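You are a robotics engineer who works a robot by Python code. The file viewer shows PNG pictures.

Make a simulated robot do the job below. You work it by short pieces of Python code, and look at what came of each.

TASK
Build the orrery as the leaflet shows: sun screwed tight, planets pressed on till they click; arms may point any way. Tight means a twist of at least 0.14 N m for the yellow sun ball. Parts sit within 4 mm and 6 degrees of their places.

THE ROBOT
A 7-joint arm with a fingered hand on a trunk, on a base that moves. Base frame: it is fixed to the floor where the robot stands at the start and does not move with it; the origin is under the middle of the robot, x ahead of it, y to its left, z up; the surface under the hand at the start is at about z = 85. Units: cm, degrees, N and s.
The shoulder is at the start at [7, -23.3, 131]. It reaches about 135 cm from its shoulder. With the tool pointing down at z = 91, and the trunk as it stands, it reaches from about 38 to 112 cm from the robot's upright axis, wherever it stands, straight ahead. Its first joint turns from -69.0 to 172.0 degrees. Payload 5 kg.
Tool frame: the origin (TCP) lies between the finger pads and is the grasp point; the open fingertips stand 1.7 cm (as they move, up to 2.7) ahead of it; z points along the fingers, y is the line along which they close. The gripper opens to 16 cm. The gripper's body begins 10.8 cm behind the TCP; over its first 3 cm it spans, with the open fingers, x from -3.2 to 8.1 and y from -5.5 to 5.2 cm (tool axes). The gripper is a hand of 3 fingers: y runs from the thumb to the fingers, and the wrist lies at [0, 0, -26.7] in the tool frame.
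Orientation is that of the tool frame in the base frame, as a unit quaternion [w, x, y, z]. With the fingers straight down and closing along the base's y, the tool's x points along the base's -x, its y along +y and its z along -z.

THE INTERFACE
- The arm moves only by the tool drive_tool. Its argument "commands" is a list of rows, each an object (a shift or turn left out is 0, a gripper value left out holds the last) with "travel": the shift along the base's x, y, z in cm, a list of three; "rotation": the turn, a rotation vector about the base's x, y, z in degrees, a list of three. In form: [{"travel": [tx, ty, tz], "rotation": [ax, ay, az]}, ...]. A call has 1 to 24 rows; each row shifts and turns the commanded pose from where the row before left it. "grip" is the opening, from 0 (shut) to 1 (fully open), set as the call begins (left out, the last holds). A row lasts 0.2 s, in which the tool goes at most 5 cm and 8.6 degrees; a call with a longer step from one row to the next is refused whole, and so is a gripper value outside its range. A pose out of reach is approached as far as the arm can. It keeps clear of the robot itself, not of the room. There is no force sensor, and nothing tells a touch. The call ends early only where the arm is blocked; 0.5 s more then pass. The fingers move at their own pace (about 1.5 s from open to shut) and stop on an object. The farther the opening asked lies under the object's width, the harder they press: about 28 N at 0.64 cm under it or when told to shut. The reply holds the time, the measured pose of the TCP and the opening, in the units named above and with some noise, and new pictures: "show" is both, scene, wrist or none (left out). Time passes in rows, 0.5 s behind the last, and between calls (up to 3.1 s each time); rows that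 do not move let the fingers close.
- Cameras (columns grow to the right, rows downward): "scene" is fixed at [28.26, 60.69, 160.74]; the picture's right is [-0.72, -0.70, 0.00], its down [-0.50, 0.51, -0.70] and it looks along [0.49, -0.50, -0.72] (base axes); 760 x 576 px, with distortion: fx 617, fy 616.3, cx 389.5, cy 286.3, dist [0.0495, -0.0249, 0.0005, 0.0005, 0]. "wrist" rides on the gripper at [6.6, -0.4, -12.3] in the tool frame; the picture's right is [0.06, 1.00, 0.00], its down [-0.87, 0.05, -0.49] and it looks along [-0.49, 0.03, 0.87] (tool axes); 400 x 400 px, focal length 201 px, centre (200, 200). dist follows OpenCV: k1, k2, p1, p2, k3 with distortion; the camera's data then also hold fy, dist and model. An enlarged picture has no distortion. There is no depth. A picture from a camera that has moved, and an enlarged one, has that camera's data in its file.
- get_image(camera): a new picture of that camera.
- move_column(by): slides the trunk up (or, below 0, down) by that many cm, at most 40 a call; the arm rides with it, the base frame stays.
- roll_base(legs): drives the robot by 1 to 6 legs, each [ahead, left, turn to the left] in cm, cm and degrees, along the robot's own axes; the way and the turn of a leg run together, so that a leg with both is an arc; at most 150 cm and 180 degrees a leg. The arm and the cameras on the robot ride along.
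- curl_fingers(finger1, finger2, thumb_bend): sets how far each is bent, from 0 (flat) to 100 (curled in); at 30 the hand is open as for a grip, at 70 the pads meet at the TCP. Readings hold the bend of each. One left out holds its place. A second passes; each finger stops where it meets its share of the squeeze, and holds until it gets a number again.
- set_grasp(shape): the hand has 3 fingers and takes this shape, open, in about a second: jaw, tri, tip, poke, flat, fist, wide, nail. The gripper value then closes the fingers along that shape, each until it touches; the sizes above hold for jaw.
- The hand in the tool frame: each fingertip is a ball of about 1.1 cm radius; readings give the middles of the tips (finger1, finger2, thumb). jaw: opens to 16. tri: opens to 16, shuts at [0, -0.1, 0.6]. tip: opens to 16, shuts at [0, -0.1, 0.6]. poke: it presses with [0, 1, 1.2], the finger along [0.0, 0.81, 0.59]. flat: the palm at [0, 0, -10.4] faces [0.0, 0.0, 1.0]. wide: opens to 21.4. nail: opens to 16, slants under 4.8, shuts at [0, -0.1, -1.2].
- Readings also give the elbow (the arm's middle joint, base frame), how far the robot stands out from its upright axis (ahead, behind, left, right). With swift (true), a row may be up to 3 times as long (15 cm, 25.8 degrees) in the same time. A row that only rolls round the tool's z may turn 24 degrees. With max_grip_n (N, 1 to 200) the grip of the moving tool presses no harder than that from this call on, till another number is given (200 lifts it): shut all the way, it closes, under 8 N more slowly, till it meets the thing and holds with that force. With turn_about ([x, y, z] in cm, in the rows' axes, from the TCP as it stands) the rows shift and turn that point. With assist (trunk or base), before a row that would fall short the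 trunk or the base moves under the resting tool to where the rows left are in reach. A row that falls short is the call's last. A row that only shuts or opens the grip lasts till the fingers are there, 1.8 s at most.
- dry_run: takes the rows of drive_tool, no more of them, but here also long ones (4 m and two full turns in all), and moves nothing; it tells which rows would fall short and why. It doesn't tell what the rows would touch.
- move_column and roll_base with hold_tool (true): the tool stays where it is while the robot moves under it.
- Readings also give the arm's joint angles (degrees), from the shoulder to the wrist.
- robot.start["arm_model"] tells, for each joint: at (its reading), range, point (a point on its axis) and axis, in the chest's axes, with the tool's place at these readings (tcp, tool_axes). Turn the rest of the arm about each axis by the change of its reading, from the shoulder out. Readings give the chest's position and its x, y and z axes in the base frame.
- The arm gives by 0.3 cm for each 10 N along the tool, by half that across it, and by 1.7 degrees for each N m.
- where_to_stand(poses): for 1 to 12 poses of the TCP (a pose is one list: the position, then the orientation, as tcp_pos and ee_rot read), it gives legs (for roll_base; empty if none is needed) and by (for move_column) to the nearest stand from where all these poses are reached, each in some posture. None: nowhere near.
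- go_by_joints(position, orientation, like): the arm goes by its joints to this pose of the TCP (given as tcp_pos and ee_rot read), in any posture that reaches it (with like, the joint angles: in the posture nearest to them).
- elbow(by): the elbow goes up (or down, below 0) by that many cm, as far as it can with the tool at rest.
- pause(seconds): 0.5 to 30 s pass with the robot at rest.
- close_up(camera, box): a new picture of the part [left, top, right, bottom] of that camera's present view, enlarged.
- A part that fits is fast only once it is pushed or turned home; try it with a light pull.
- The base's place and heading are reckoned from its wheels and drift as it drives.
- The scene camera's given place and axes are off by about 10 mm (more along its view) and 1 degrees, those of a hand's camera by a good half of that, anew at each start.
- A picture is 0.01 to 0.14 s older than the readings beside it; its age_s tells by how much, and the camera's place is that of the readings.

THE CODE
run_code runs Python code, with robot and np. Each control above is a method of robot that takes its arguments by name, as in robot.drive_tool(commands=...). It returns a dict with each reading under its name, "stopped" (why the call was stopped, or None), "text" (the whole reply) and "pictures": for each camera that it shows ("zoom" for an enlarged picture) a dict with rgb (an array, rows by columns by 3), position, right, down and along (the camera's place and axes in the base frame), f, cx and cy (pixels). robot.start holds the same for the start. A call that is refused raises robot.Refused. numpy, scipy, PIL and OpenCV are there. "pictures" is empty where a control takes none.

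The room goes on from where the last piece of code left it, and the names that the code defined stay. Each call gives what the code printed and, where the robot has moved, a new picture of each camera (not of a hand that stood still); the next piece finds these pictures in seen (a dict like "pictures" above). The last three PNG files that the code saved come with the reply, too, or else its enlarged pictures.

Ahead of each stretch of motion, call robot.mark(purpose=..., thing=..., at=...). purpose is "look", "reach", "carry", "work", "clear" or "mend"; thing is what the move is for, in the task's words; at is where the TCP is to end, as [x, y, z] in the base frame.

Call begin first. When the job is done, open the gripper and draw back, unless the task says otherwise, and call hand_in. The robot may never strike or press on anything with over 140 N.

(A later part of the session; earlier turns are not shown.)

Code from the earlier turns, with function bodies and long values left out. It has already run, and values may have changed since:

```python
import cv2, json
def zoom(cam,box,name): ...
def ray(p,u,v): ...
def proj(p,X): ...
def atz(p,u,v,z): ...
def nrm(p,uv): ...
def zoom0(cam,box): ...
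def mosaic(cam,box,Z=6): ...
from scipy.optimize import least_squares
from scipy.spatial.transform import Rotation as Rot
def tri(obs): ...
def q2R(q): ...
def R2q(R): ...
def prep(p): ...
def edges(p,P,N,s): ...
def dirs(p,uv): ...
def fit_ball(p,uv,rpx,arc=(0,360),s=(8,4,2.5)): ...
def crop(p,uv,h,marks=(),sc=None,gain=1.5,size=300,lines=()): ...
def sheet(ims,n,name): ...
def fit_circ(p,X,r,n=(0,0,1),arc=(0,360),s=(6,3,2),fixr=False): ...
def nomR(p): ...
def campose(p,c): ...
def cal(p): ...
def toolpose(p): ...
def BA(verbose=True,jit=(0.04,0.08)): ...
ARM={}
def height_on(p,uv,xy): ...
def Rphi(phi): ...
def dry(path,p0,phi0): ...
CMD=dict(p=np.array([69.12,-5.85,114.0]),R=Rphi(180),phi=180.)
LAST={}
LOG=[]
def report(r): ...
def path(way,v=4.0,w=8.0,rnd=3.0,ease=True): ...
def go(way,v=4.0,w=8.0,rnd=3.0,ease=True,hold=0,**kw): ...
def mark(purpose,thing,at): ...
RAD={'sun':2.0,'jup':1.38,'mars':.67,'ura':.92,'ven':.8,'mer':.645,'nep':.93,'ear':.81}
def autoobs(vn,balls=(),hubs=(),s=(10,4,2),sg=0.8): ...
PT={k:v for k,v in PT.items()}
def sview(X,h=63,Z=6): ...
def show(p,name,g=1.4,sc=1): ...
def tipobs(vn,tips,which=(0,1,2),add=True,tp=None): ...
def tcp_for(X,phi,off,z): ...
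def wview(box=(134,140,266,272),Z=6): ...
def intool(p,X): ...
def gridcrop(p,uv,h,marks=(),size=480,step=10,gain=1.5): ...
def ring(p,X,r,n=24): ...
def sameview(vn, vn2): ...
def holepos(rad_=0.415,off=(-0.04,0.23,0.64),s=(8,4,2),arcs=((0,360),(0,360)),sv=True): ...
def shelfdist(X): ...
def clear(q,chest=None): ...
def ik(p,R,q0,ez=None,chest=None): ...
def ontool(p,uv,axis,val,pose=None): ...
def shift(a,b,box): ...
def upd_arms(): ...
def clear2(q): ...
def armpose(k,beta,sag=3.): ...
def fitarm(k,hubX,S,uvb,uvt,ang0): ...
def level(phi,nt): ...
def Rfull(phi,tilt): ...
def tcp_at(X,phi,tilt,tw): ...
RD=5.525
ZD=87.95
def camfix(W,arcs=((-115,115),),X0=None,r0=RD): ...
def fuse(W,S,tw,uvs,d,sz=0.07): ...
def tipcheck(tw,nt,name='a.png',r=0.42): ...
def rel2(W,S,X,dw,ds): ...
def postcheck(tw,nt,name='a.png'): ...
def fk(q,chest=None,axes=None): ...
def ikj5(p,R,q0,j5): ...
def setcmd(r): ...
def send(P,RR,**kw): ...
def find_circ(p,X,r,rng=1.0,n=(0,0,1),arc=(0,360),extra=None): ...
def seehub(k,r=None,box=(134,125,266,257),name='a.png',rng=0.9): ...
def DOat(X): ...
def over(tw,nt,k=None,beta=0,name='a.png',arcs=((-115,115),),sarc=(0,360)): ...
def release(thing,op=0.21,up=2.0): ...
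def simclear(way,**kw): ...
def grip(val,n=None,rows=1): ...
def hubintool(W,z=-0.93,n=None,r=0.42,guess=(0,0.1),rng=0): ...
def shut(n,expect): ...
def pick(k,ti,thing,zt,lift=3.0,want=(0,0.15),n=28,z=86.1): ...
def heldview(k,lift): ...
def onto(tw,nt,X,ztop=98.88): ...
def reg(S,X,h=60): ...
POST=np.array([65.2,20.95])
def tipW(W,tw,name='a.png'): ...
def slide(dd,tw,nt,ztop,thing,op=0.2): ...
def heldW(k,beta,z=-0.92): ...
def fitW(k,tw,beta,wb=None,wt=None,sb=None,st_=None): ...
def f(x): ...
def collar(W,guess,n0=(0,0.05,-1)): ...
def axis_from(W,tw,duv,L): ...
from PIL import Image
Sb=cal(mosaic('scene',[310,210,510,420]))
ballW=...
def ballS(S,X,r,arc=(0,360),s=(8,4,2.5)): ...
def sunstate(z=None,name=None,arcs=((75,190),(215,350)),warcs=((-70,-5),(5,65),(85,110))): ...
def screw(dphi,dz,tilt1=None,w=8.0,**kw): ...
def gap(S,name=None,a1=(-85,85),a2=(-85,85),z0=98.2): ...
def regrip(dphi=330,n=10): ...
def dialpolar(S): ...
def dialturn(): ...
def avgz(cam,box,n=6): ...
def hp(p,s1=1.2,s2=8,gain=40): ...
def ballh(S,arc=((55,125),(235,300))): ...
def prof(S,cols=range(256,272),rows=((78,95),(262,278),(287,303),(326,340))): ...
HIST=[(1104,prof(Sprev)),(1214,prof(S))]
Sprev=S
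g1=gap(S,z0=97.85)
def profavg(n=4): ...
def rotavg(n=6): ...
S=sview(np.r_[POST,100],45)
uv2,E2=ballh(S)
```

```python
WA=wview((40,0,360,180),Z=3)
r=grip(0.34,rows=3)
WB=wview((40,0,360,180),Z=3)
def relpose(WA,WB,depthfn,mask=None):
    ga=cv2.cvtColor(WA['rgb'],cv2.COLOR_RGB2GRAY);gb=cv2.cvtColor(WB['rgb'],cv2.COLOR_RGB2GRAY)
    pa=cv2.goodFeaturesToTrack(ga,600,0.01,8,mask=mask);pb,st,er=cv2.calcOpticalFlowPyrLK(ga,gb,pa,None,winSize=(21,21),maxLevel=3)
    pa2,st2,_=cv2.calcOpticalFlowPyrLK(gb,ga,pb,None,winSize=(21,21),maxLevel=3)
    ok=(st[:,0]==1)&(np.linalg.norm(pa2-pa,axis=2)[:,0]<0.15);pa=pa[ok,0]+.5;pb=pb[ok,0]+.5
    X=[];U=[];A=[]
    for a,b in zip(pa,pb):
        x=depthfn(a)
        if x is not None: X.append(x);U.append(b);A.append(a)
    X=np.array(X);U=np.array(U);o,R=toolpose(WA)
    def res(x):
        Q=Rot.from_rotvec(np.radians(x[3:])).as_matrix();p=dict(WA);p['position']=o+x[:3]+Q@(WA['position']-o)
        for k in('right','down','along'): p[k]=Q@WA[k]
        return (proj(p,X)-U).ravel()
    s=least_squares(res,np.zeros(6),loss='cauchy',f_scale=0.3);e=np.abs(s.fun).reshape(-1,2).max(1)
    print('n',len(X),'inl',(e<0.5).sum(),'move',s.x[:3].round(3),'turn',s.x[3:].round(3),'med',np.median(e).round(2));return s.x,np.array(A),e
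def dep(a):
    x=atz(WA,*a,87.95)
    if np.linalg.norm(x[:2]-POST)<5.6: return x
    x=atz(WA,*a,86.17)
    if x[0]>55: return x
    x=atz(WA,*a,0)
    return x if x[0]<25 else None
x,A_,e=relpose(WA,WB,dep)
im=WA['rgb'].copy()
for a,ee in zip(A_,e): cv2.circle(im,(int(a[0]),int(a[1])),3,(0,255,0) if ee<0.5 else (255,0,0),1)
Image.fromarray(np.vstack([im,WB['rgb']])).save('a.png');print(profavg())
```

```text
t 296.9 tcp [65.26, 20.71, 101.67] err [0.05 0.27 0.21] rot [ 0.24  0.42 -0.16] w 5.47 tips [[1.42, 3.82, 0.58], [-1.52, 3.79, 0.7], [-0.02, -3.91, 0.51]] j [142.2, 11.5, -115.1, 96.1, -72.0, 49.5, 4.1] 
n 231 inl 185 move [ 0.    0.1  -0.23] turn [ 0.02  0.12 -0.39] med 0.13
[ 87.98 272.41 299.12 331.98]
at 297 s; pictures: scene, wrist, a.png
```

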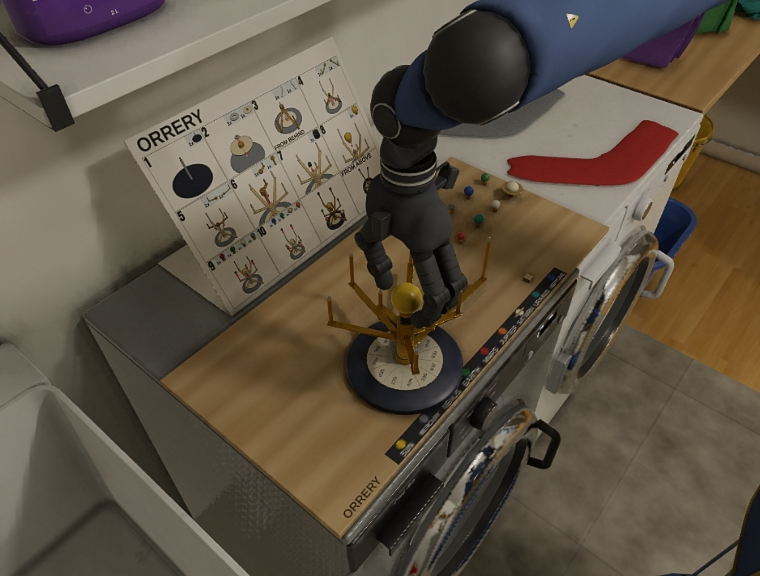

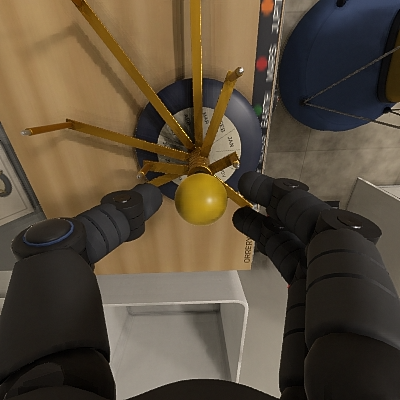

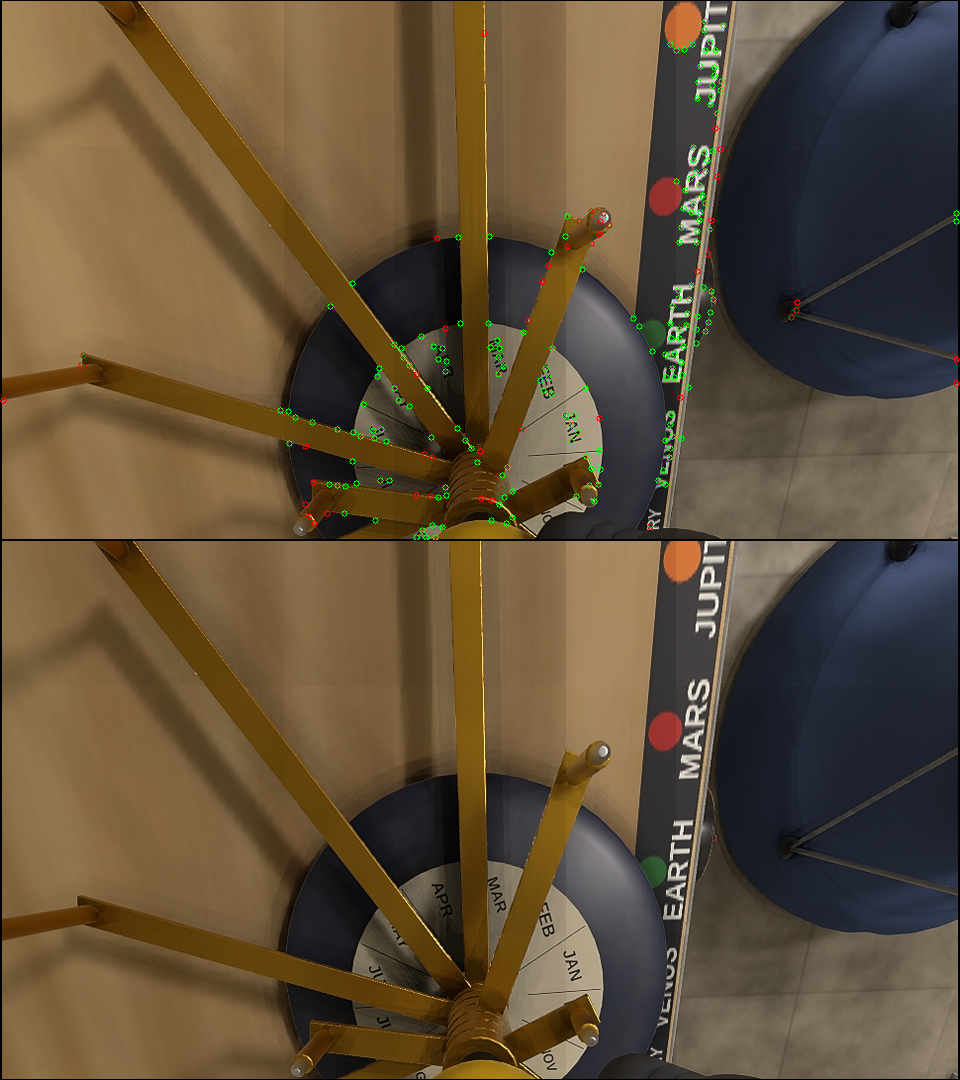

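```python
prev=None
for L in LOG:
    if L['grip_width']<2.3 and (prev is None or abs(L['grip_width']-prev)>0.04): print(L['t'],L['shape'],L['grip_width'],L['bend'],L['fingertips'])
    prev=L['grip_width']
PINPX=dict(jup=(111,541),sat=(237,273),ura=(611,124),nep=(1074,190),mars=(898,481),mer=(732,644),ven=(421,500),ear=(641,858))
ims=[crop(Sb,np.array(v)+[0,-5],40,size=370,gain=1.6) for v in PINPX.values()];sheet(ims,4,'a.png')
print(ARM)
```

```text
9.2 jaw 1.33 [68.0, 67.0, 66.0] [[1.55, 1.54, 0.62], [-1.49, 1.55, 0.65], [-0.01, -1.89, 0.51]]
25.7 nail 2.26 [71.0, 71.0, 55.0] [[1.48, 1.96, -1.18], [-1.43, 1.98, -1.16], [-0.04, -2.18, -1.34]]
26.8 nail 0.88 [73.0, 73.0, 58.0] [[1.49, 1.34, -1.24], [-1.5, 1.25, -1.25], [0.01, -1.81, -1.4]]
28.4 nail 0.78 [73.0, 73.0, 58.0] [[1.49, 1.34, -1.24], [-1.5, 1.25, -1.25], [-0.04, -1.77, -1.29]]
33.2 nail 0.47 [74.0, 74.0, 59.0] [[1.56, 1.13, -1.15], [-1.53, 1.17, -1.31], [-0.08, -1.61, -1.39]]
34.7 nail 0.29 [75.0, 74.0, 59.0] [[1.51, 0.85, -1.15], [-1.47, 0.98, -1.21], [-0.03, -1.68, -1.35]]
49.2 nail 1.17 [73.0, 73.0, 57.0] [[1.47, 1.51, -1.15], [-1.45, 1.43, -1.27], [-0.03, -2.02, -1.39]]
50.2 nail 1.0 [72.0, 73.0, 57.0] [[1.5, 1.53, -1.16], [-1.53, 1.42, -1.21], [0.01, -1.92, -1.36]]
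53.5 nail 0.89 [72.0, 73.0, 57.0] [[1.5, 1.53, -1.16], [-1.53, 1.42, -1.21], [-0.03, -1.93, -1.31]]
77.1 nail 1.17 [72.0, 72.0, 57.0] [[1.43, 1.53, -1.26], [-1.49, 1.57, -1.19], [0.0, -1.93, -1.43]]
78.3 nail 1.03 [72.0, 72.0, 57.0] [[1.46, 1.47, -1.09], [-1.46, 1.6, -1.15], [0.0, -1.93, -1.43]]
83.7 nail 1.09 [73.0, 72.0, 57.0] [[1.5, 1.45, -1.16], [-1.45, 1.48, -1.15], [-0.01, -1.87, -1.33]]
93.4 nail 1.97 [71.0, 71.0, 57.0] [[1.51, 1.94, -1.24], [-1.59, 1.95, -1.2], [-0.01, -2.12, -1.34]]
94.6 nail 0.84 [72.0, 74.0, 58.0] [[1.48, 1.72, -1.04], [-1.45, 1.14, -1.16], [0.03, -1.82, -1.3]]
101.5 nail 1.05 [72.0, 73.0, 57.0] [[1.52, 1.63, -1.08], [-1.53, 1.38, -1.17], [0.05, -1.87, -1.42]]
105.9 nail 1.01 [72.0, 73.0, 57.0] [[1.52, 1.63, -1.08], [-1.49, 1.34, -1.2], [-0.01, -1.81, -1.35]]
110.0 nail 0.9 [73.0, 74.0, 58.0] [[1.49, 1.4, -1.24], [-1.55, 1.1, -1.27], [0.05, -1.69, -1.43]]
118.2 nail 1.14 [73.0, 73.0, 57.0] [[1.54, 1.46, -1.09], [-1.52, 1.44, -1.17], [0.0, -1.9, -1.38]]
119.5 nail 1.04 [73.0, 73.0, 57.0] [[1.54, 1.46, -1.09], [-1.52, 1.44, -1.17], [0.0, -1.9, -1.38]]
125.6 nail 1.08 [73.0, 73.0, 57.0] [[1.54, 1.46, -1.09], [-1.52, 1.44, -1.17], [0.0, -1.9, -1.38]]
127.1 nail 1.02 [74.0, 74.0, 58.0] [[1.47, 1.28, -1.37], [-1.49, 1.2, -1.4], [0.08, -1.58, -1.46]]
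135.7 nail 1.17 [72.0, 72.0, 57.0] [[1.56, 1.47, -1.17], [-1.48, 1.46, -1.22], [0.04, -1.93, -1.38]]
136.9 nail 1.1 [72.0, 72.0, 57.0] [[1.49, 1.5, -1.15], [-1.51, 1.52, -1.09], [0.04, -1.93, -1.38]]
139.6 nail 1.05 [73.0, 73.0, 57.0] [[1.49, 1.5, -1.15], [-1.54, 1.51, -1.22], [0.04, -1.93, -1.38]]
159.7 nail 0.78 [72.0, 75.0, 57.0] [[1.44, 1.51, -1.11], [-1.49, 0.95, -1.28], [-0.06, -2.03, -1.27]]
161.5 nail 0.69 [72.0, 75.0, 57.0] [[1.52, 1.62, -1.07], [-1.49, 0.95, -1.28], [0.02, -1.91, -1.17]]
164.6 nail 0.73 [72.0, 74.0, 57.0] [[1.52, 1.62, -1.07], [-1.48, 1.08, -1.11], [-0.02, -1.89, -1.32]]
166.9 nail 0.79 [72.0, 74.0, 57.0] [[1.48, 1.68, -1.18], [-1.45, 1.07, -1.16], [-0.02, -1.89, -1.32]]
180.9 nail 0.8 [73.0, 73.0, 58.0] [[1.38, 1.27, -1.21], [-1.46, 1.4, -1.04], [0.06, -1.83, -1.33]]
186.0 nail 0.74 [73.0, 73.0, 58.0] [[1.51, 1.36, -1.08], [-1.46, 1.4, -1.04], [-0.01, -1.88, -1.32]]
196.8 nail 1.16 [72.0, 72.0, 57.0] [[1.44, 1.44, -1.12], [-1.47, 1.51, -1.18], [-0.01, -1.92, -1.4]]
203.8 nail 0.88 [76.0, 74.0, 58.0] [[1.46, 0.76, -1.53], [-1.55, 1.29, -1.24], [0.0, -1.74, -1.43]]
211.8 nail 0.14 [74.0, 76.0, 86.0] [[1.41, 1.09, -1.14], [-1.47, 0.69, -1.26], [0.02, -1.27, -1.45]]
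216.6 nail 0.01 [74.0, 76.0, 85.0] [[1.6, 0.97, -1.11], [-1.45, 0.59, -1.3], [0.02, -1.27, -1.45]]
{'aN': {'hub': array([87.27, 25.37, 87.02]), 'pin': array([84.87, 45.32, 86.47]), 'L': np.float64(20.087670323827574), 'ang': np.float64(96.88787453774921), 'top': np.float64(8.876171805171907)}, 'aS': {'hub': array([80.16, 44.1 , 87.02]), 'pin': array([81.64, 29.53, 86.47]), 'L': np.float64(14.647250781815295), 'ang': np.float64(275.805227129342), 'top': np.float64(6.811873342174636)}, 'aMa': {'hub': array([76.72, 39.85, 87.02]), 'pin': array([76.1 , 31.14, 86.47]), 'L': np.float64(8.7383498044548), 'ang': np.float64(265.88281718219196), 'top': np.float64(5.402033951536083)}, 'aU': {'hub': array([72.88, 44.17, 87.02]), 'pin': array([55.03, 42.43, 86.47]), 'L': np.float64(17.93813514968546), 'ang': np.float64(185.57575419762318), 'top': np.float64(8.093811782911686)}, 'aMe': {'hub': array([60.14, 39.28, 87.02]), 'pin': array([56.56, 39.05, 86.47]), 'L': np.float64(3.544763488949723), 'ang': np.float64(183.66864066904776), 'top': np.float64(2.7571862936254132)}, 'aJ': {'hub': array([ 63.04, -21.25,  87.02]), 'pin': array([ 73.95, -22.98,  86.47]), 'L': np.float64(11.04187147222789), 'ang': np.float64(350.9985832159183), 'top': np.float64(5.690662079761452)}, 'aE': {'hub': array([90.55, -6.97, 87.02]), 'pin': array([89.69,  0.03, 86.47]), 'L': np.float64(7.052148149093053), 'ang': np.float64(96.93623224996816), 'top': np.float64(4.454945725555035)}, 'aV': {'hub': array([ 88.33, -22.44,  87.02]), 'pin': array([ 92.26, -19.02,  86.47]), 'L': np.float64(5.209995842454252), 'ang': np.float64(41.037910011918356), 'top': np.float64(3.556436546013316)}}
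at 297 s; pictures: a.png
```

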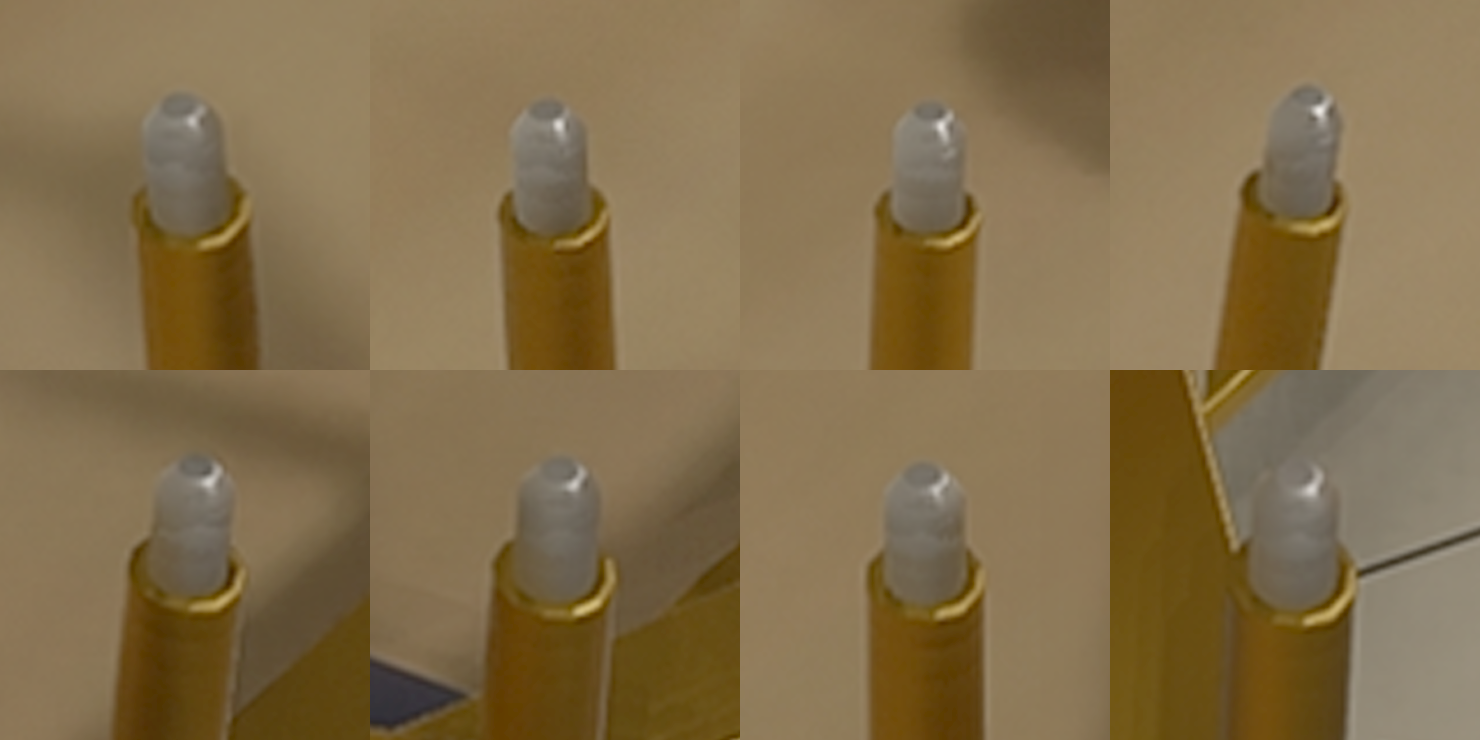

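```python
Wf=wview((0,140,400,400),Z=3);show(Wf,'a.png',g=1.8)
Sf=sview(np.r_[POST,104],63);show(Sf,'b.png',g=1.8,sc=1.5)
print(LAST['bend'],LAST['fingertips'])
```

```text
[57.0, 56.0, 56.0] [[1.42, 3.82, 0.58], [-1.52, 3.79, 0.7], [-0.02, -3.91, 0.51]]
at 297 s; pictures: a.png, b.png
```

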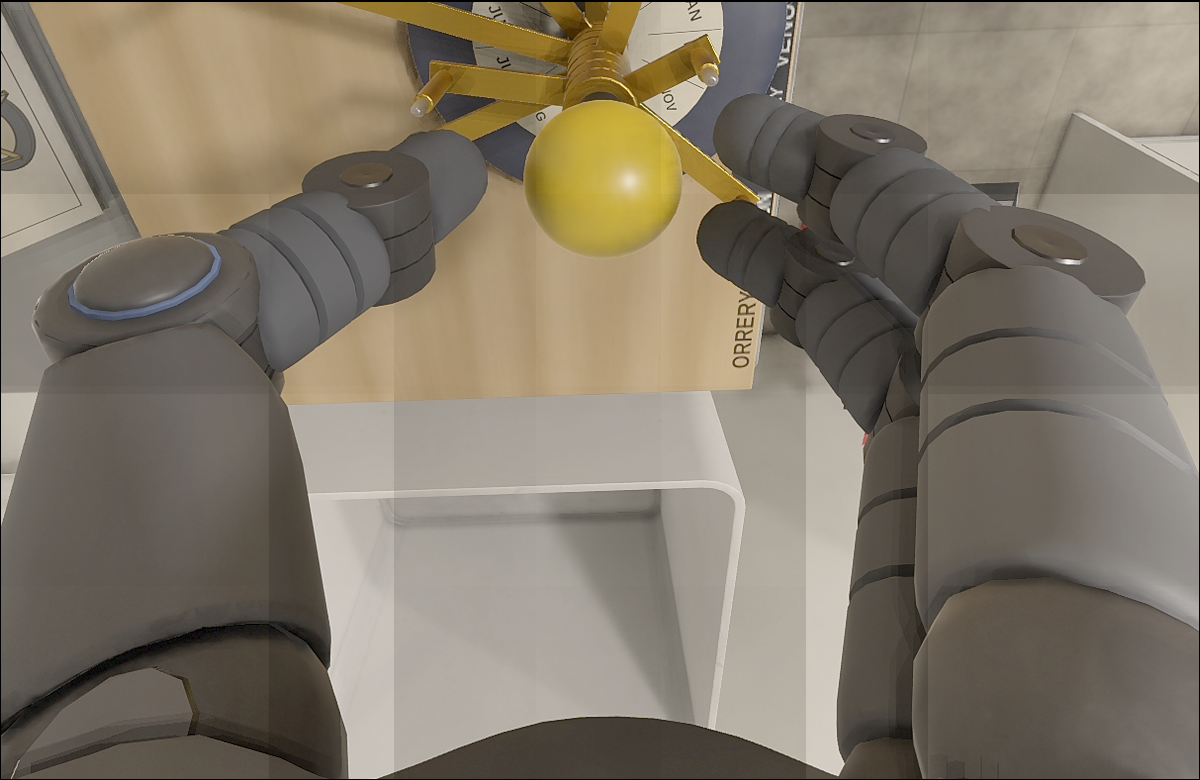

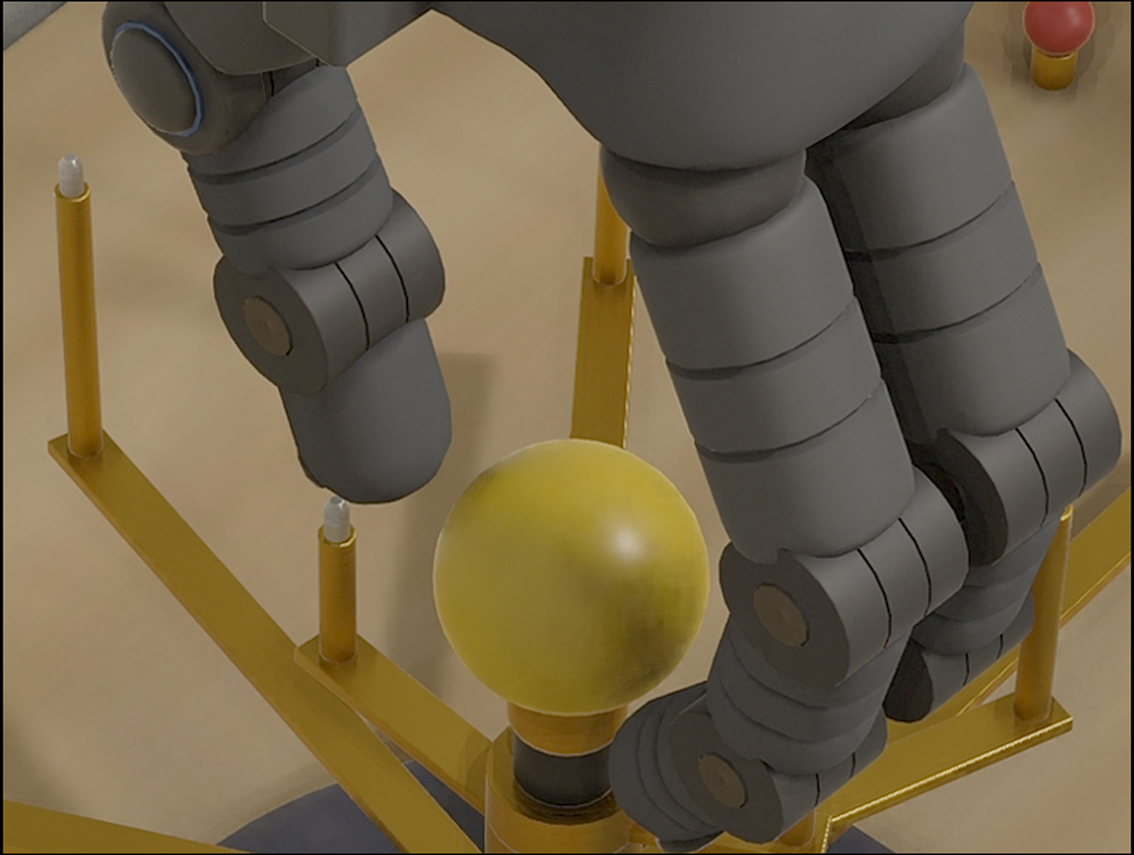

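```python
o,R=toolpose(Wf)
t,uvw,alw,Ew,ew=ballW(Wf,2.0);uv2,al2,E2,e2=ballS(Sf,np.r_[POST,100.82],2.0)
od,dd=ray(Sf,*uv2);s=(POST-od[:2])@dd[:2]/(dd[:2]@dd[:2]);SUN=od+s*dd;print('sun',SUN,'in tool',t)
ow=SUN-R@t;print('tool in world',ow,'reading',o)
def sym(uw,us):
    a,d=ray(Wf,*uw);a=R.T@(a-o);d=R.T@d;b,e=ray(Sf,us[0]/1.5,us[1]/1.5);b=R.T@(b-ow);e=R.T@e;M=np.array([-1,1,1]);b=b*M;e=e*M
    s=np.linalg.lstsq(np.c_[d,-e],b-a,rcond=None)[0];return ((a+s[0]*d+b+s[1]*e)/2).round(2),round(np.linalg.norm(a+s[0]*d-b-s[1]*e),2)
for n,uw,us in [('tDIP',(366,175),(267,325)),('tMCP',(146,275),(157,78)),('fDIP',(872,132),(722,781)),('fPIP',(1050,244),(781,616))]: print(n,sym(uw,us))
for n,uw,x in [('tDIP edge',(302,187),1.2),('tDIP edge',(430,172),1.2),('fDIP e',(818,128),2.55),('fDIP e',(926,143),2.55),('fPIP e',(960,222),2.7),('fPIP e',(1145,280),2.7),('tMCP e',(33,320),1.5),('tMCP e',(257,265),1.5)]: print(n,ontool(Wf,uw,0,x).round(2))
# pins: flat tops in the bare-orrery picture
TOP=dict(jup=(179,105),sat=(547-370,109),ura=(929-740,110),nep=(1308-1110,98),mars=(197,466-370),mer=(560-370,467-370),ven=(923-740,473-370),ear=(1300-1110,471-370))
AK=dict(jup='aJ',sat='aS',ura='aU',nep='aN',mars='aMa',mer='aMe',ven='aV',ear='aE');PIN={}
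PS=np.array([65.22,20.91])
ZH=dict(nep=0,ura=1,sat=2,jup=3,mars=4,ear=5,ven=6,mer=7)
for k,v in TOP.items():
    uv=np.array(PINPX[k])+[0,-5]-40+np.array(v)*80/370;oo,dd=ray(Sb,*uv);L=ARM[AK[k]]['L']
    ss=np.linspace(60,110,20001);X=oo+ss[:,None]*dd;er=np.abs(np.linalg.norm(X[:,:2]-PS,axis=1)-L)+0.02*np.abs(X[:,2]-98.4);X=X[er.argmin()]
    PIN[k]=X;print(k,X.round(2),'az',round(np.degrees(np.arctan2(X[1]-PS[1],X[0]-PS[0]))%360,1),'top+hub',round(ARM[AK[k]]['top']+0.9*ZH[k],2))
```

```text
sun [ 65.19  20.94 100.84] in tool [-0.02  0.15  0.85]
tool in world [ 65.35  20.92 101.69] reading [ 65.31  20.52 101.59]
tDIP (array([ 1.16, -4.88, -1.61]), np.float64(0.07))
tMCP (array([ 2.2 , -5.91, -6.43]), np.float64(0.06))
fDIP (array([ 2.62,  5.52, -1.21]), np.float64(0.14))
fPIP (array([ 2.74,  6.47, -5.34]), np.float64(0.15))
tDIP edge [ 1.2  -5.85 -2.36]
tDIP edge [ 1.2  -3.59 -1.49]
fDIP e [ 2.55  4.42 -1.17]
fDIP e [ 2.55  6.49 -1.64]
fPIP e [ 2.7   5.36 -4.92]
fPIP e [ 2.7   7.23 -6.2 ]
tMCP e [ 1.5  -7.48 -6.59]
tMCP e [ 1.5  -5.27 -5.23]
jup [74.88 26.27 97.86] az 29.0 top+hub 8.39
sat [79.59 18.06 97.64] az 348.8 top+hub 8.61
ura [76.96  7.35 97.48] az 310.9 top+hub 8.99
nep [66.92  0.89 97.53] az 274.9 top+hub 8.88
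mars [62.99 12.46 98.42] az 255.2 top+hub 9.0
mer [62.11 19.2  98.9 ] az 208.8 top+hub 9.06
ven [70.42 20.66 98.34] az 357.2 top+hub 8.96
ear [59.45 24.96 98.95] az 144.9 top+hub 8.95
at 297 s; pictures: none, as the robot has not moved
```

```python
for n,uv,x in [('tDIP',(138.5,197.9),1.2),('fDIP',(272,181.3),2.62),('tDIP 5.4',(366/3,140+175/3),1.2),('fDIP 5.4',(872/3,140+132/3),2.62)]: print(n,ontool(Wf,(uv[0]*3,(uv[1]-140)*3),0,x).round(2))
Wq=wview((10,40,280,190),Z=6)
off,rd,ed,Ed=camfix(Wq,arcs=((-110,110),));print(off,ed)
Wq2=dict(Wq);Wq2['position']=Wq['position']+off
ims=[]
for k in ['sat','ven','mer','mars']:
    uv=proj(Wq2,PIN[k])[0];print(k,uv);ims.append(gridcrop(Wq,uv,60,[uv],size=370))
sheet(ims,4,'a.png')
```

```text
tDIP [ 1.2  -3.86 -1.59]
fDIP [ 2.62  4.38 -1.13]
tDIP 5.4 [ 1.2  -4.82 -1.76]
fDIP 5.4 [ 2.62  5.46 -1.39]
[ 0.    0.08 -0.54] 1.0671304438468567
sat [ 51.69 639.29]
ven [766.27 877.14]
mer [1381.51  826.37]
mars [1391.74  228.67]
at 297 s; pictures: a.png
```

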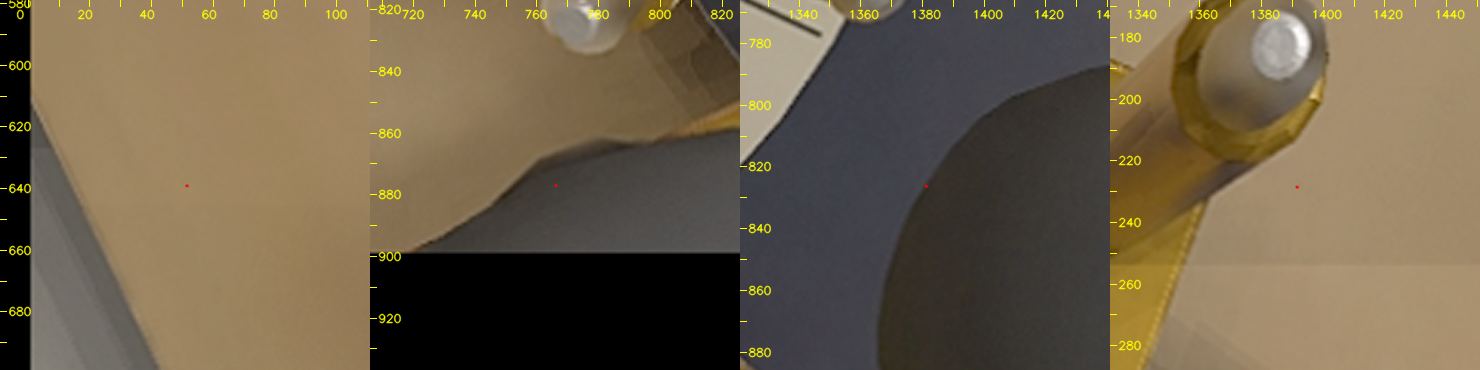

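```python
Wq2['position']=Wq['position']+(SUN-(o+R@t))+(o-toolpose(Wq)[0])
X0,rd,Ed,ed=fit_circ(Wq2,np.r_[POST,ZD],RD,s=(6,3,2),arc=((-110,110),));print(X0,rd,ed)
ims=[]
for k in ['sat','ven','mer','mars']:
    uv=proj(Wq2,PIN[k])[0];print(k,uv);ims.append(gridcrop(Wq,uv,60,[uv],size=370))
sheet(ims,4,'a.png')
```

```text
[65.18 20.98 87.95] 5.539667487715612 0.2959518674599598
sat [ 82.18 604.11]
ven [777.89 838.42]
mer [1378.32  786.98]
mars [1387.56  199.01]
at 297 s; pictures: a.png
```

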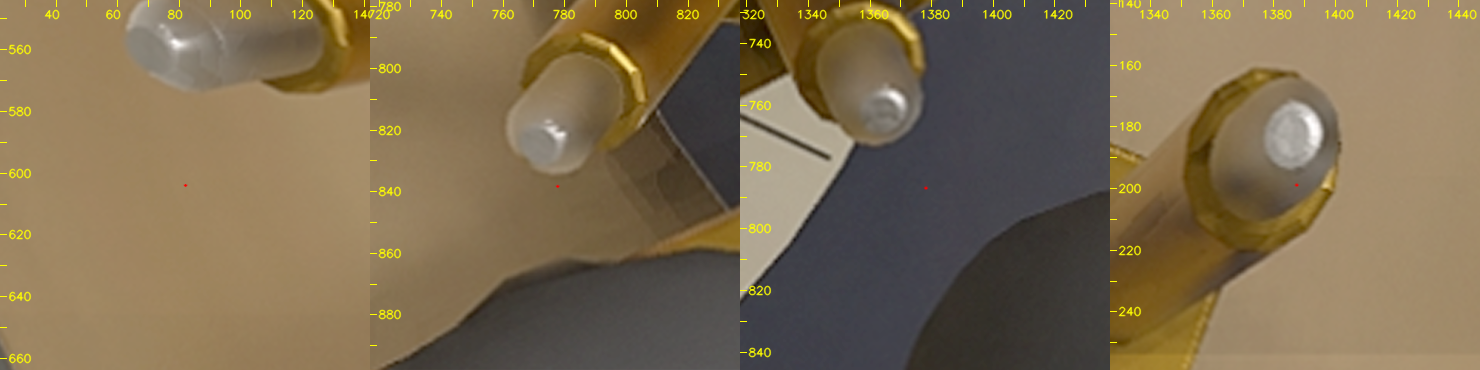

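```python
Sn=cal(mosaic('scene',[310,210,510,420]))
WT=dict(sat=(74,557),ven=(772,825),mer=(1364,761),mars=(1386,183));SUV={}
for k,v in TOP.items(): SUV[k]=np.array(PINPX[k])+[0,-5]-40+np.array(v)*80/370+0.5
for k,v in WT.items():
    X,res=tri([(Wq2,np.array(v)+.5),(Sb,SUV[k])]);print(k,X,res,'L',np.linalg.norm(X[:2]-POST).round(2),ARM[AK[k]]['L'].round(2))
sheet([crop(Sn,SUV[k],40,[SUV[k]],size=370) for k in SUV],4,'a.png')
```

```text
sat [80.07 17.62 96.96] [0.038, 0.038] L 15.24 14.65
ven [70.53 20.54 98.16] [0.003, 0.003] L 5.35 5.21
mer [62.28 18.97 98.56] [0.003, 0.003] L 3.53 3.54
mars [63.03 12.33 98.29] [0.035, 0.035] L 8.89 8.74
at 297 s; pictures: a.png
```

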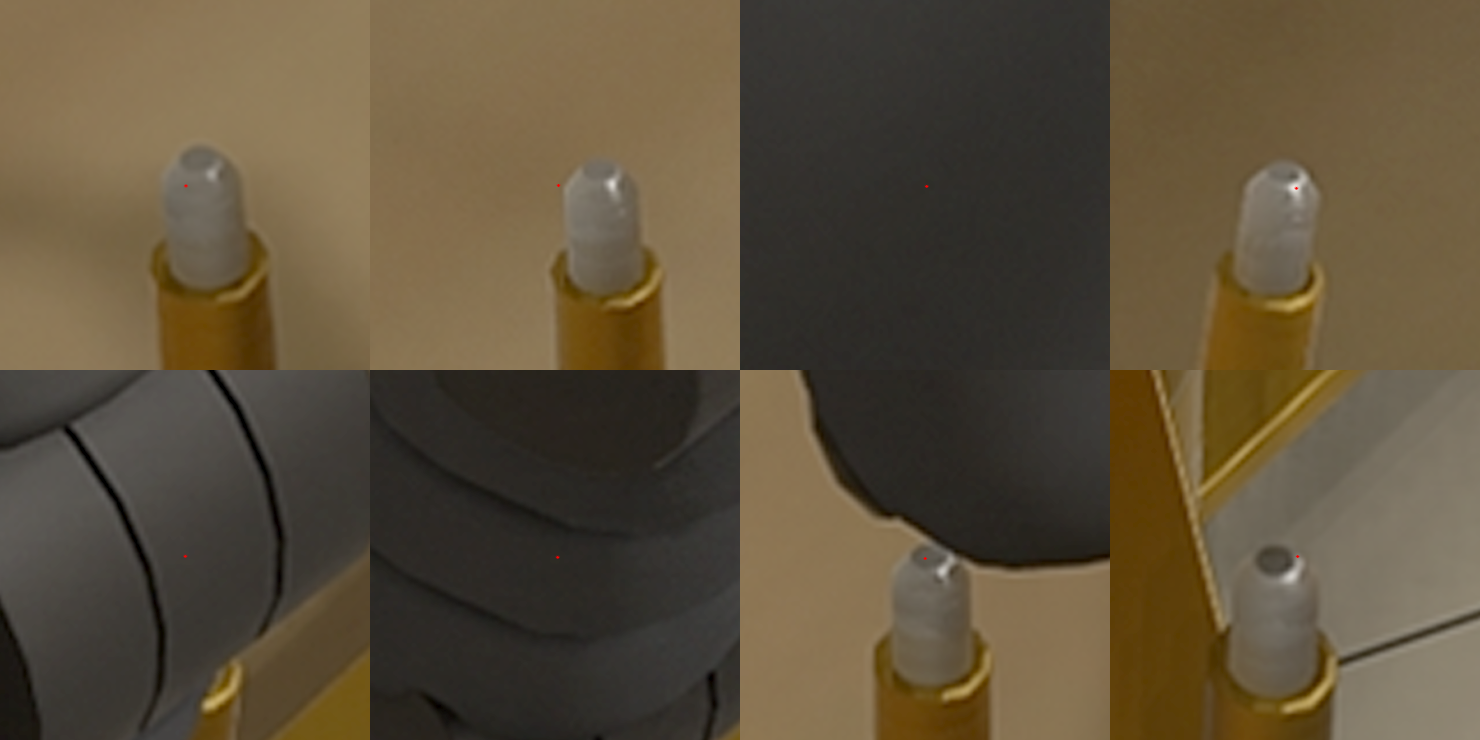

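```python
RAD.update(ear=0.82,mars=0.68,ura=0.93,jup=1.39,sat=1.15)
def hand(y1,y2,yt):
    out=[]
    def cap(a,b,ra,rb,n=6):
        for s in np.linspace(0,1,n): out.append(np.r_[np.array(a)*(1-s)+np.array(b)*s,ra*(1-s)+rb*s])
    u=3.9+yt;tp=(0,yt,0.5);d=(0,yt-1.0-0.12*u,-1.65+0.12*u);m=(0,-5.9+0.25*u,-6.3+0.2*u)
    cap(tp,d,1.17,1.2);cap(d,m,1.3,1.7);out.append([0,yt-0.3,1.4,0.45])
    for sx in(-.6,.6): out.append([sx,d[1],d[2],1.05])
    for x,y in((1.5,y1),(-1.5,y2)):
        u=3.8-y;tp=(x,y,0.6);d=(x,y+1.7+0.1*u,-1.3+0.15*u);m=(x,6.47-0.45*u,-5.3)
        cap(tp,d,1.05,1.1);cap(d,m,1.2,1.35);out.append([x,y+0.3,1.4,0.42])
        for sx in(-.5,.5): out.append([x+sx,d[1],d[2],0.95])
    return np.array(out)
def obst(onboard,placed,skip=None):
    O=[]
    for k in onboard:
        if k==skip: continue
        O.append(np.r_[PT[k],RAD[k]])
        if k=='sat':
            for a in np.linspace(0,6.28,16): O.append(np.r_[PT[k]+[1.6*np.cos(a),1.6*np.sin(a),0.2],0.65])
    O.append(np.r_[SUN,2.0])
    for k,X in PIN.items():
        if k==skip: continue
        for dz in(0.2,1,2,3): O.append(np.r_[X-[0,0,dz],0.3])
        if k in placed:
            O.append(np.r_[X+[0,0,PT[k][2]-86.17-0.72],RAD[k]])
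            if k=='sat':
                for a in np.linspace(0,6.28,16): O.append(np.r_[X+[1.6*np.cos(a),1.6*np.sin(a),1.6],0.7])
    return np.array(O)
def clr(H,p,R,O):
    X=p+H[:,:3]@R.T;return float((np.linalg.norm(X[:,None]-O[None,:,:3],axis=2)-H[:,3:4]-O[None,:,3]).min())
def pinchgeo(k,f=1,pen=0.0):
    r=RAD[k];df,dt=r+1.0-pen,r+1.15-pen;D=df+dt;sx=1.5/D;cy=np.sqrt(1-sx*sx)
    yb=(-0.1+(dt-df)*cy)/2;return np.array([(1 if f==1 else -1)*dt*sx,yb,0.58]),yb+df*cy,yb-dt*cy
for k,z in dict(jup=97.75,sat=97.5,ura=97.6,nep=97.7,mars=98.35,mer=98.56,ven=98.3,ear=98.5).items():
    uv=SUV[k]+dict(sat=(9.3,-3.2),jup=(3,-6),nep=(-2.5,-3),ear=(-5,0.5),ven=(.3,-1)).get(k,(0,0));PIN[k]=atz(Sb,*uv,z);print(k,PIN[k],np.linalg.norm(PIN[k][:2]-POST).round(2))
order=['ear','ven','mars','mer','nep','ura','sat','jup'];board=list(order);placed=[]
phis=np.arange(195,421,15);print('       ',phis)
for k in order:
    for f in(1,2):
        t,yf,yt=pinchgeo(k,f);yo=yf+0.6;H=hand(yo,yo,-yo-0.1)
        O=obst(board,placed,k);a=[min(clr(H,PT[k]-Rphi(ph)@t+[0,0,dz],Rphi(ph),O) for dz in(0,0.7,1.5)) for ph in phis]
        C=PIN[k]+[0,0,PT[k][2]-86.17-0.72];b=[min(clr(H,C-Rphi(ph)@t+[0,0,dz],Rphi(ph),O) for dz in(0,0.7,1.5,2.5)) for ph in phis]
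        print(k,f,'pick ',' '.join('%4.1f'%min(x,9) for x in a));print(k,f,'place',' '.join('%4.1f'%min(x,9) for x in b))
    board.remove(k);placed.append(k)
```

```text
jup [75.03 26.04 97.75] 11.07
sat [79.6  17.73 97.5 ] 14.76
ura [76.85  7.46 97.6 ] 17.82
nep [66.91  1.02 97.7 ] 20.0
mars [63.01 12.41 98.35] 8.82
mer [62.28 18.97 98.56] 3.52
ven [70.45 20.6  98.3 ] 5.26
ear [59.72 24.79 98.5 ] 6.69
        [195 210 225 240 255 270 285 300 315 330 345 360 375 390 405 420]
ear 1 pick   0.4 -0.3 -0.2 -0.4 -0.9 -1.0 -0.9 -1.3 -1.2 -0.6  0.2  0.6  1.0  1.2  0.4 -0.2
ear 1 place  0.3 -0.1 -0.3 -0.0  0.7  1.4  2.3  3.3  3.7  3.1  2.4  1.3  0.3 -0.4 -0.8 -0.5
ear 2 pick  -0.0 -0.0 -0.8 -1.3 -1.2 -0.8 -1.0 -0.8 -0.2  0.8  1.4  0.9  0.5  0.7  1.0  0.9
ear 2 place  1.7  0.9  0.2 -0.3 -0.2  0.1  0.8  1.7  2.4  1.6  0.9 -0.2 -1.1 -1.2 -0.6 -0.8
ven 1 pick  -0.4 -0.3 -0.2  0.4  0.8  0.8  1.2  1.0  0.0 -0.7 -1.2 -1.2 -1.1 -1.6 -1.5 -1.0
ven 1 place  1.3  0.4 -0.7 -1.7 -2.1 -1.7 -2.1 -2.6 -1.6 -0.6  0.1  0.9  1.0  0.1 -0.9 -1.5
ven 2 pick  -1.0 -0.8 -0.4  0.3  1.1  1.0  0.2 -0.5 -1.3 -1.6 -1.3 -1.1 -1.3 -1.1 -0.5 -0.1
ven 2 place -0.3 -1.0 -2.2 -2.6 -1.6 -2.0 -1.9 -1.2 -0.1  1.0  1.6  2.2  2.5  1.6  0.7 -0.3
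mars 1 pick   1.0  1.5  1.1  0.5  0.2  0.2  0.6  1.2  1.5  0.6  0.1 -0.0  0.3 -0.4 -0.3  0.3
mars 1 place  0.7  1.1  1.7  2.1  2.6  3.2  3.3  2.6  1.9  1.5  1.6  2.1  2.9  3.4  4.0  4.8
mars 2 pick   0.5  0.6  1.0  1.7  1.0  0.5  0.1  0.2  0.2 -0.4 -0.2  0.3 -0.1  0.2 -0.2 -0.8
mars 2 place  1.7  2.2  2.7  3.5  4.1  4.7  4.9  4.0  3.1  2.2  1.6  1.5  1.9  2.5  2.9  3.4
mer 1 pick  -0.3 -1.1 -1.1 -0.2  0.4  0.3  0.6 -0.1 -0.1  0.1 -0.1 -0.1  0.3 -0.4 -0.3  0.3
mer 1 place -1.7 -0.9 -0.1 -0.7 -1.3 -2.1 -2.8 -2.6 -2.1 -1.3 -0.4  0.4  1.1  0.6  0.0 -0.5
mer 2 pick  -0.8 -0.5  0.2 -0.1  0.0  0.6  0.3  0.5  0.1 -0.4 -0.3  0.2 -0.2 -0.1  0.3  1.0
mer 2 place -0.3  0.3  0.8  0.8  0.0 -0.8 -1.6 -2.4 -2.9 -2.5 -1.8 -1.0 -0.4 -0.4 -1.2 -2.0
nep 1 pick   2.8  2.3  2.1  2.3  1.7  1.7  1.2  0.8  0.8  0.6  0.2  0.4  1.1  2.3  2.7  3.0
nep 1 place  5.8  5.6  5.4  5.6  6.1  7.1  7.2  7.2  7.6  7.2  6.7  6.3  6.2  6.6  7.3  8.1
nep 2 pick   1.7  1.7  2.3  2.1  1.6  0.6  0.2  0.4  0.9  0.7  1.0  1.6  2.6  3.5  3.0  2.7
nep 2 place  5.9  5.8  6.1  6.7  7.6  8.4  7.8  7.3  7.1  7.3  7.6  6.9  6.4  6.2  6.4  6.9
ura 1 pick   2.0  3.1  3.8  4.6  3.8  2.9  2.3  2.1  2.1  2.6  3.1  3.4  3.3  2.9  3.1  3.6
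ura 1 place  5.1  5.3  5.9  6.8  6.7  6.0  5.5  5.5  5.3  5.0  5.2  5.8  6.8  7.7  8.5  7.5
ura 2 pick   3.5  4.0  4.4  5.1  5.3  4.4  3.5  2.8  2.3  2.1  2.2  2.6  3.4  3.7  4.2  3.4
ura 2 place  5.9  6.5  7.2  6.1  5.4  5.1  5.1  5.6  5.5  5.8  6.2  6.1  6.2  6.6  7.3  8.1
sat 1 pick   9.0  9.0  9.0  9.0  9.0  9.0  9.0  9.0  9.0  9.0  9.0  9.0  9.0  9.0  9.0  9.0
sat 1 place  4.5  4.4  3.7  3.4  3.5  3.0  2.9  3.3  4.2  4.4  4.5  4.1  3.9  4.2  4.0  3.9
sat 2 pick   9.0  9.0  9.0  9.0  9.0  9.0  9.0  9.0  9.0  9.0  9.0  9.0  9.0  9.0  9.0  9.0
sat 2 place  3.9  3.1  2.9  3.2  3.4  3.4  3.9  4.2  3.9  4.1  4.5  4.4  4.8  5.1  5.0  4.4
jup 1 pick   5.7  5.8  5.3  5.6  6.6  8.0  8.8  9.0  9.0  8.1  6.8  5.8  5.4  5.6  6.3  7.5
jup 1 place  2.3  2.5  3.0  3.6  3.9  2.8  1.8  1.2  1.0  1.1  0.6  0.9  1.8  1.9  1.5  1.4
jup 2 pick   5.5  5.7  5.9  6.7  8.0  9.0  9.0  9.0  9.0  9.0  8.2  6.9  5.9  5.4  5.5  6.3
jup 2 place  2.9  2.4  2.3  2.6  2.3  1.5  0.7  0.7  1.3  1.0  1.3  1.4  1.6  1.8  1.8  2.3
at 297 s; pictures: none, as the robot has not moved
```

```python
TM={}
def grasp_t(k,f):
    t,yf,yt=pinchgeo(k,f);t=t.copy();t[2]=0.70;return t,yf
k='mars';ph=308;t,yf=grasp_t(k,1);print(t,yf)
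DOP=np.array([-0.1,-0.4,0.18])
pg=PT[k]+DOP-Rphi(ph)@t;p=CMD['p'].copy()
mark('clear','sun',p+[0,0,4])
r=go([(p+[0,0,3.6],270)],v=2.5)
mark('reach','red planet (Mars)',pg)
r=go([(p+[1.5,-3,4.3],275),([75.5,-3.5,102.5],300),(pg+[0,0,6],ph,[0.2,0,0]),(pg+[0,0,2.2],ph)],v=4,rnd=2.5,grip=0.14)
def seeball(k,arc=(0,360),name=None,X=None):
    W=wview((160,135,235,240));Xg=(PT[k]+[0,-0.25,0]) if X is None else X
    uv=proj(W,Xg)[0];uv2,al,E,e=fit_ball(W,uv,RAD[k]*W['f']/((Xg-W['position'])@W['along']),arc=arc,s=(16,6,2.5))
    o,d=ray(W,*uv2);Xs=o+d*RAD[k]/np.sin(al);Xz=atz(W,*uv2,PT[k][2]);print(k,'in tool by z',intool(W,Xz),'by size',intool(W,Xs),'e',round(e,2))
    if name: sheet([crop(W,uv2,200,[E],size=700)],1,name)
    return W,intool(W,Xz),intool(W,Xs),uv2
W,tz,ts,uv=seeball(k,name='a.png')
```

```text
[0.78 0.02 0.7 ] 1.5366710434113307
t 297.9 tcp [65.24, 20.74, 105.23] err [0.03 0.3  0.17] rot [ 0.4   0.58 -0.16] w 5.47 tips [[1.42, 3.82, 0.58], [-1.52, 3.79, 0.7], [-0.02, -3.91, 0.51]] j [146.8, 9.6, -119.0, 93.7, -69.8, 54.8, 2.4] 
t 300.5 tcp [76.22, -4.74, 90.89] err [0.02 0.25 0.18] rot [-0.05  0.57 -0.36] w 2.19 tips [[1.48, 2.22, 0.71], [-1.48, 2.05, 0.52], [0.04, -2.4, 0.55]] j [142.0, 30.5, -131.9, 104.8, -68.8, 39.1, -49.6] 
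mars in tool by z [0.88 0.03 3.19] by size [0.8  0.04 3.38] e 0.21
at 300 s; pictures: scene, wrist, a.png
```

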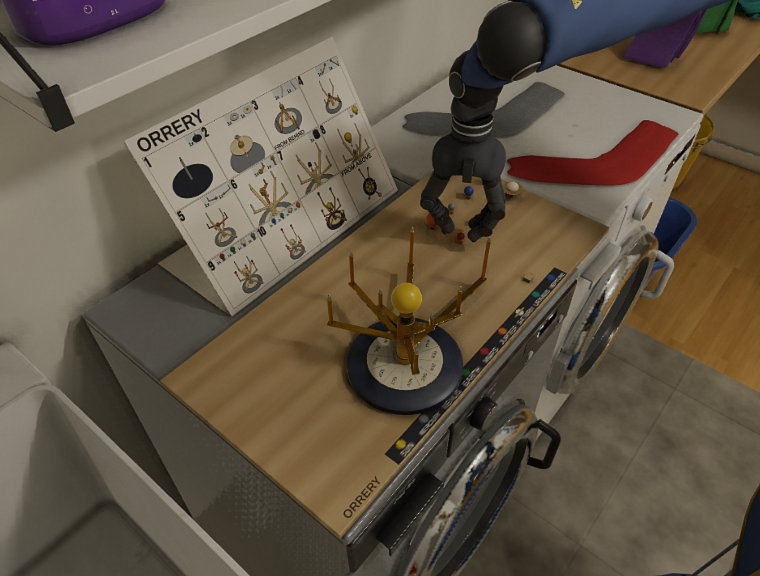

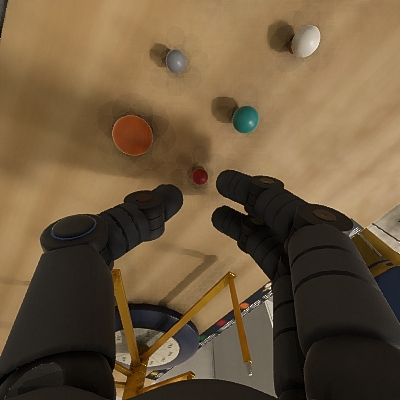

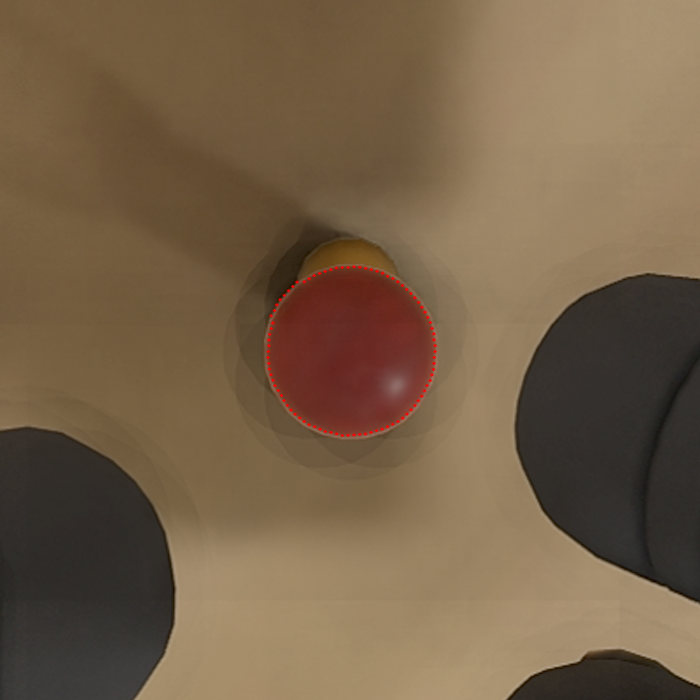

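```python
def goto_t(W,tnow,tgoal,tilt=None,v=1.2,**kw):
    o,R=toolpose(W);tilt=CMD['tilt'] if tilt is None else np.array(tilt,float)
    Rn=Rfull(CMD['phi'],tilt)@CMD['R'].T@R
    d=R@tnow-Rn@tgoal;print('move',d);p=CMD['p']+d
    way=[(p+[0,0,min(1.0,max(0,-d[2]*0.5))],CMD['phi'],tilt),(p,CMD['phi'],tilt)] if d[2]<-0.8 else [(p,CMD['phi'],tilt)]
    return go(way,v=v,rnd=0.4,**kw)
r=goto_t(W,0.75*tz+0.25*ts,np.array([0.72,-0.02,0.70]),tilt=[0.1,-0.45,0])
W,tz,ts,uv=seeball(k)
S=sview(PT[k],30)
Wm0,Sm0=W,S
sheet([crop(W,uv,200,size=700),crop(S,proj(S,PT[k])[0],130,size=700)],2,'a.png')
```

```text
move [ 0.01 -0.14 -2.54]
t 301.6 tcp [76.38, -4.9, 88.32] err [0.17 0.23 0.15] rot [0.   0.4  0.05] w 2.19 tips [[1.48, 2.22, 0.71], [-1.48, 2.05, 0.52], [0.04, -2.4, 0.55]] j [140.4, 31.4, -131.8, 106.6, -67.5, 36.1, -48.5] 
mars in tool by z [ 0.7  -0.05  0.66] by size [ 0.94 -0.07  0.19] e 0.22
at 302 s; pictures: scene, wrist, a.png
```

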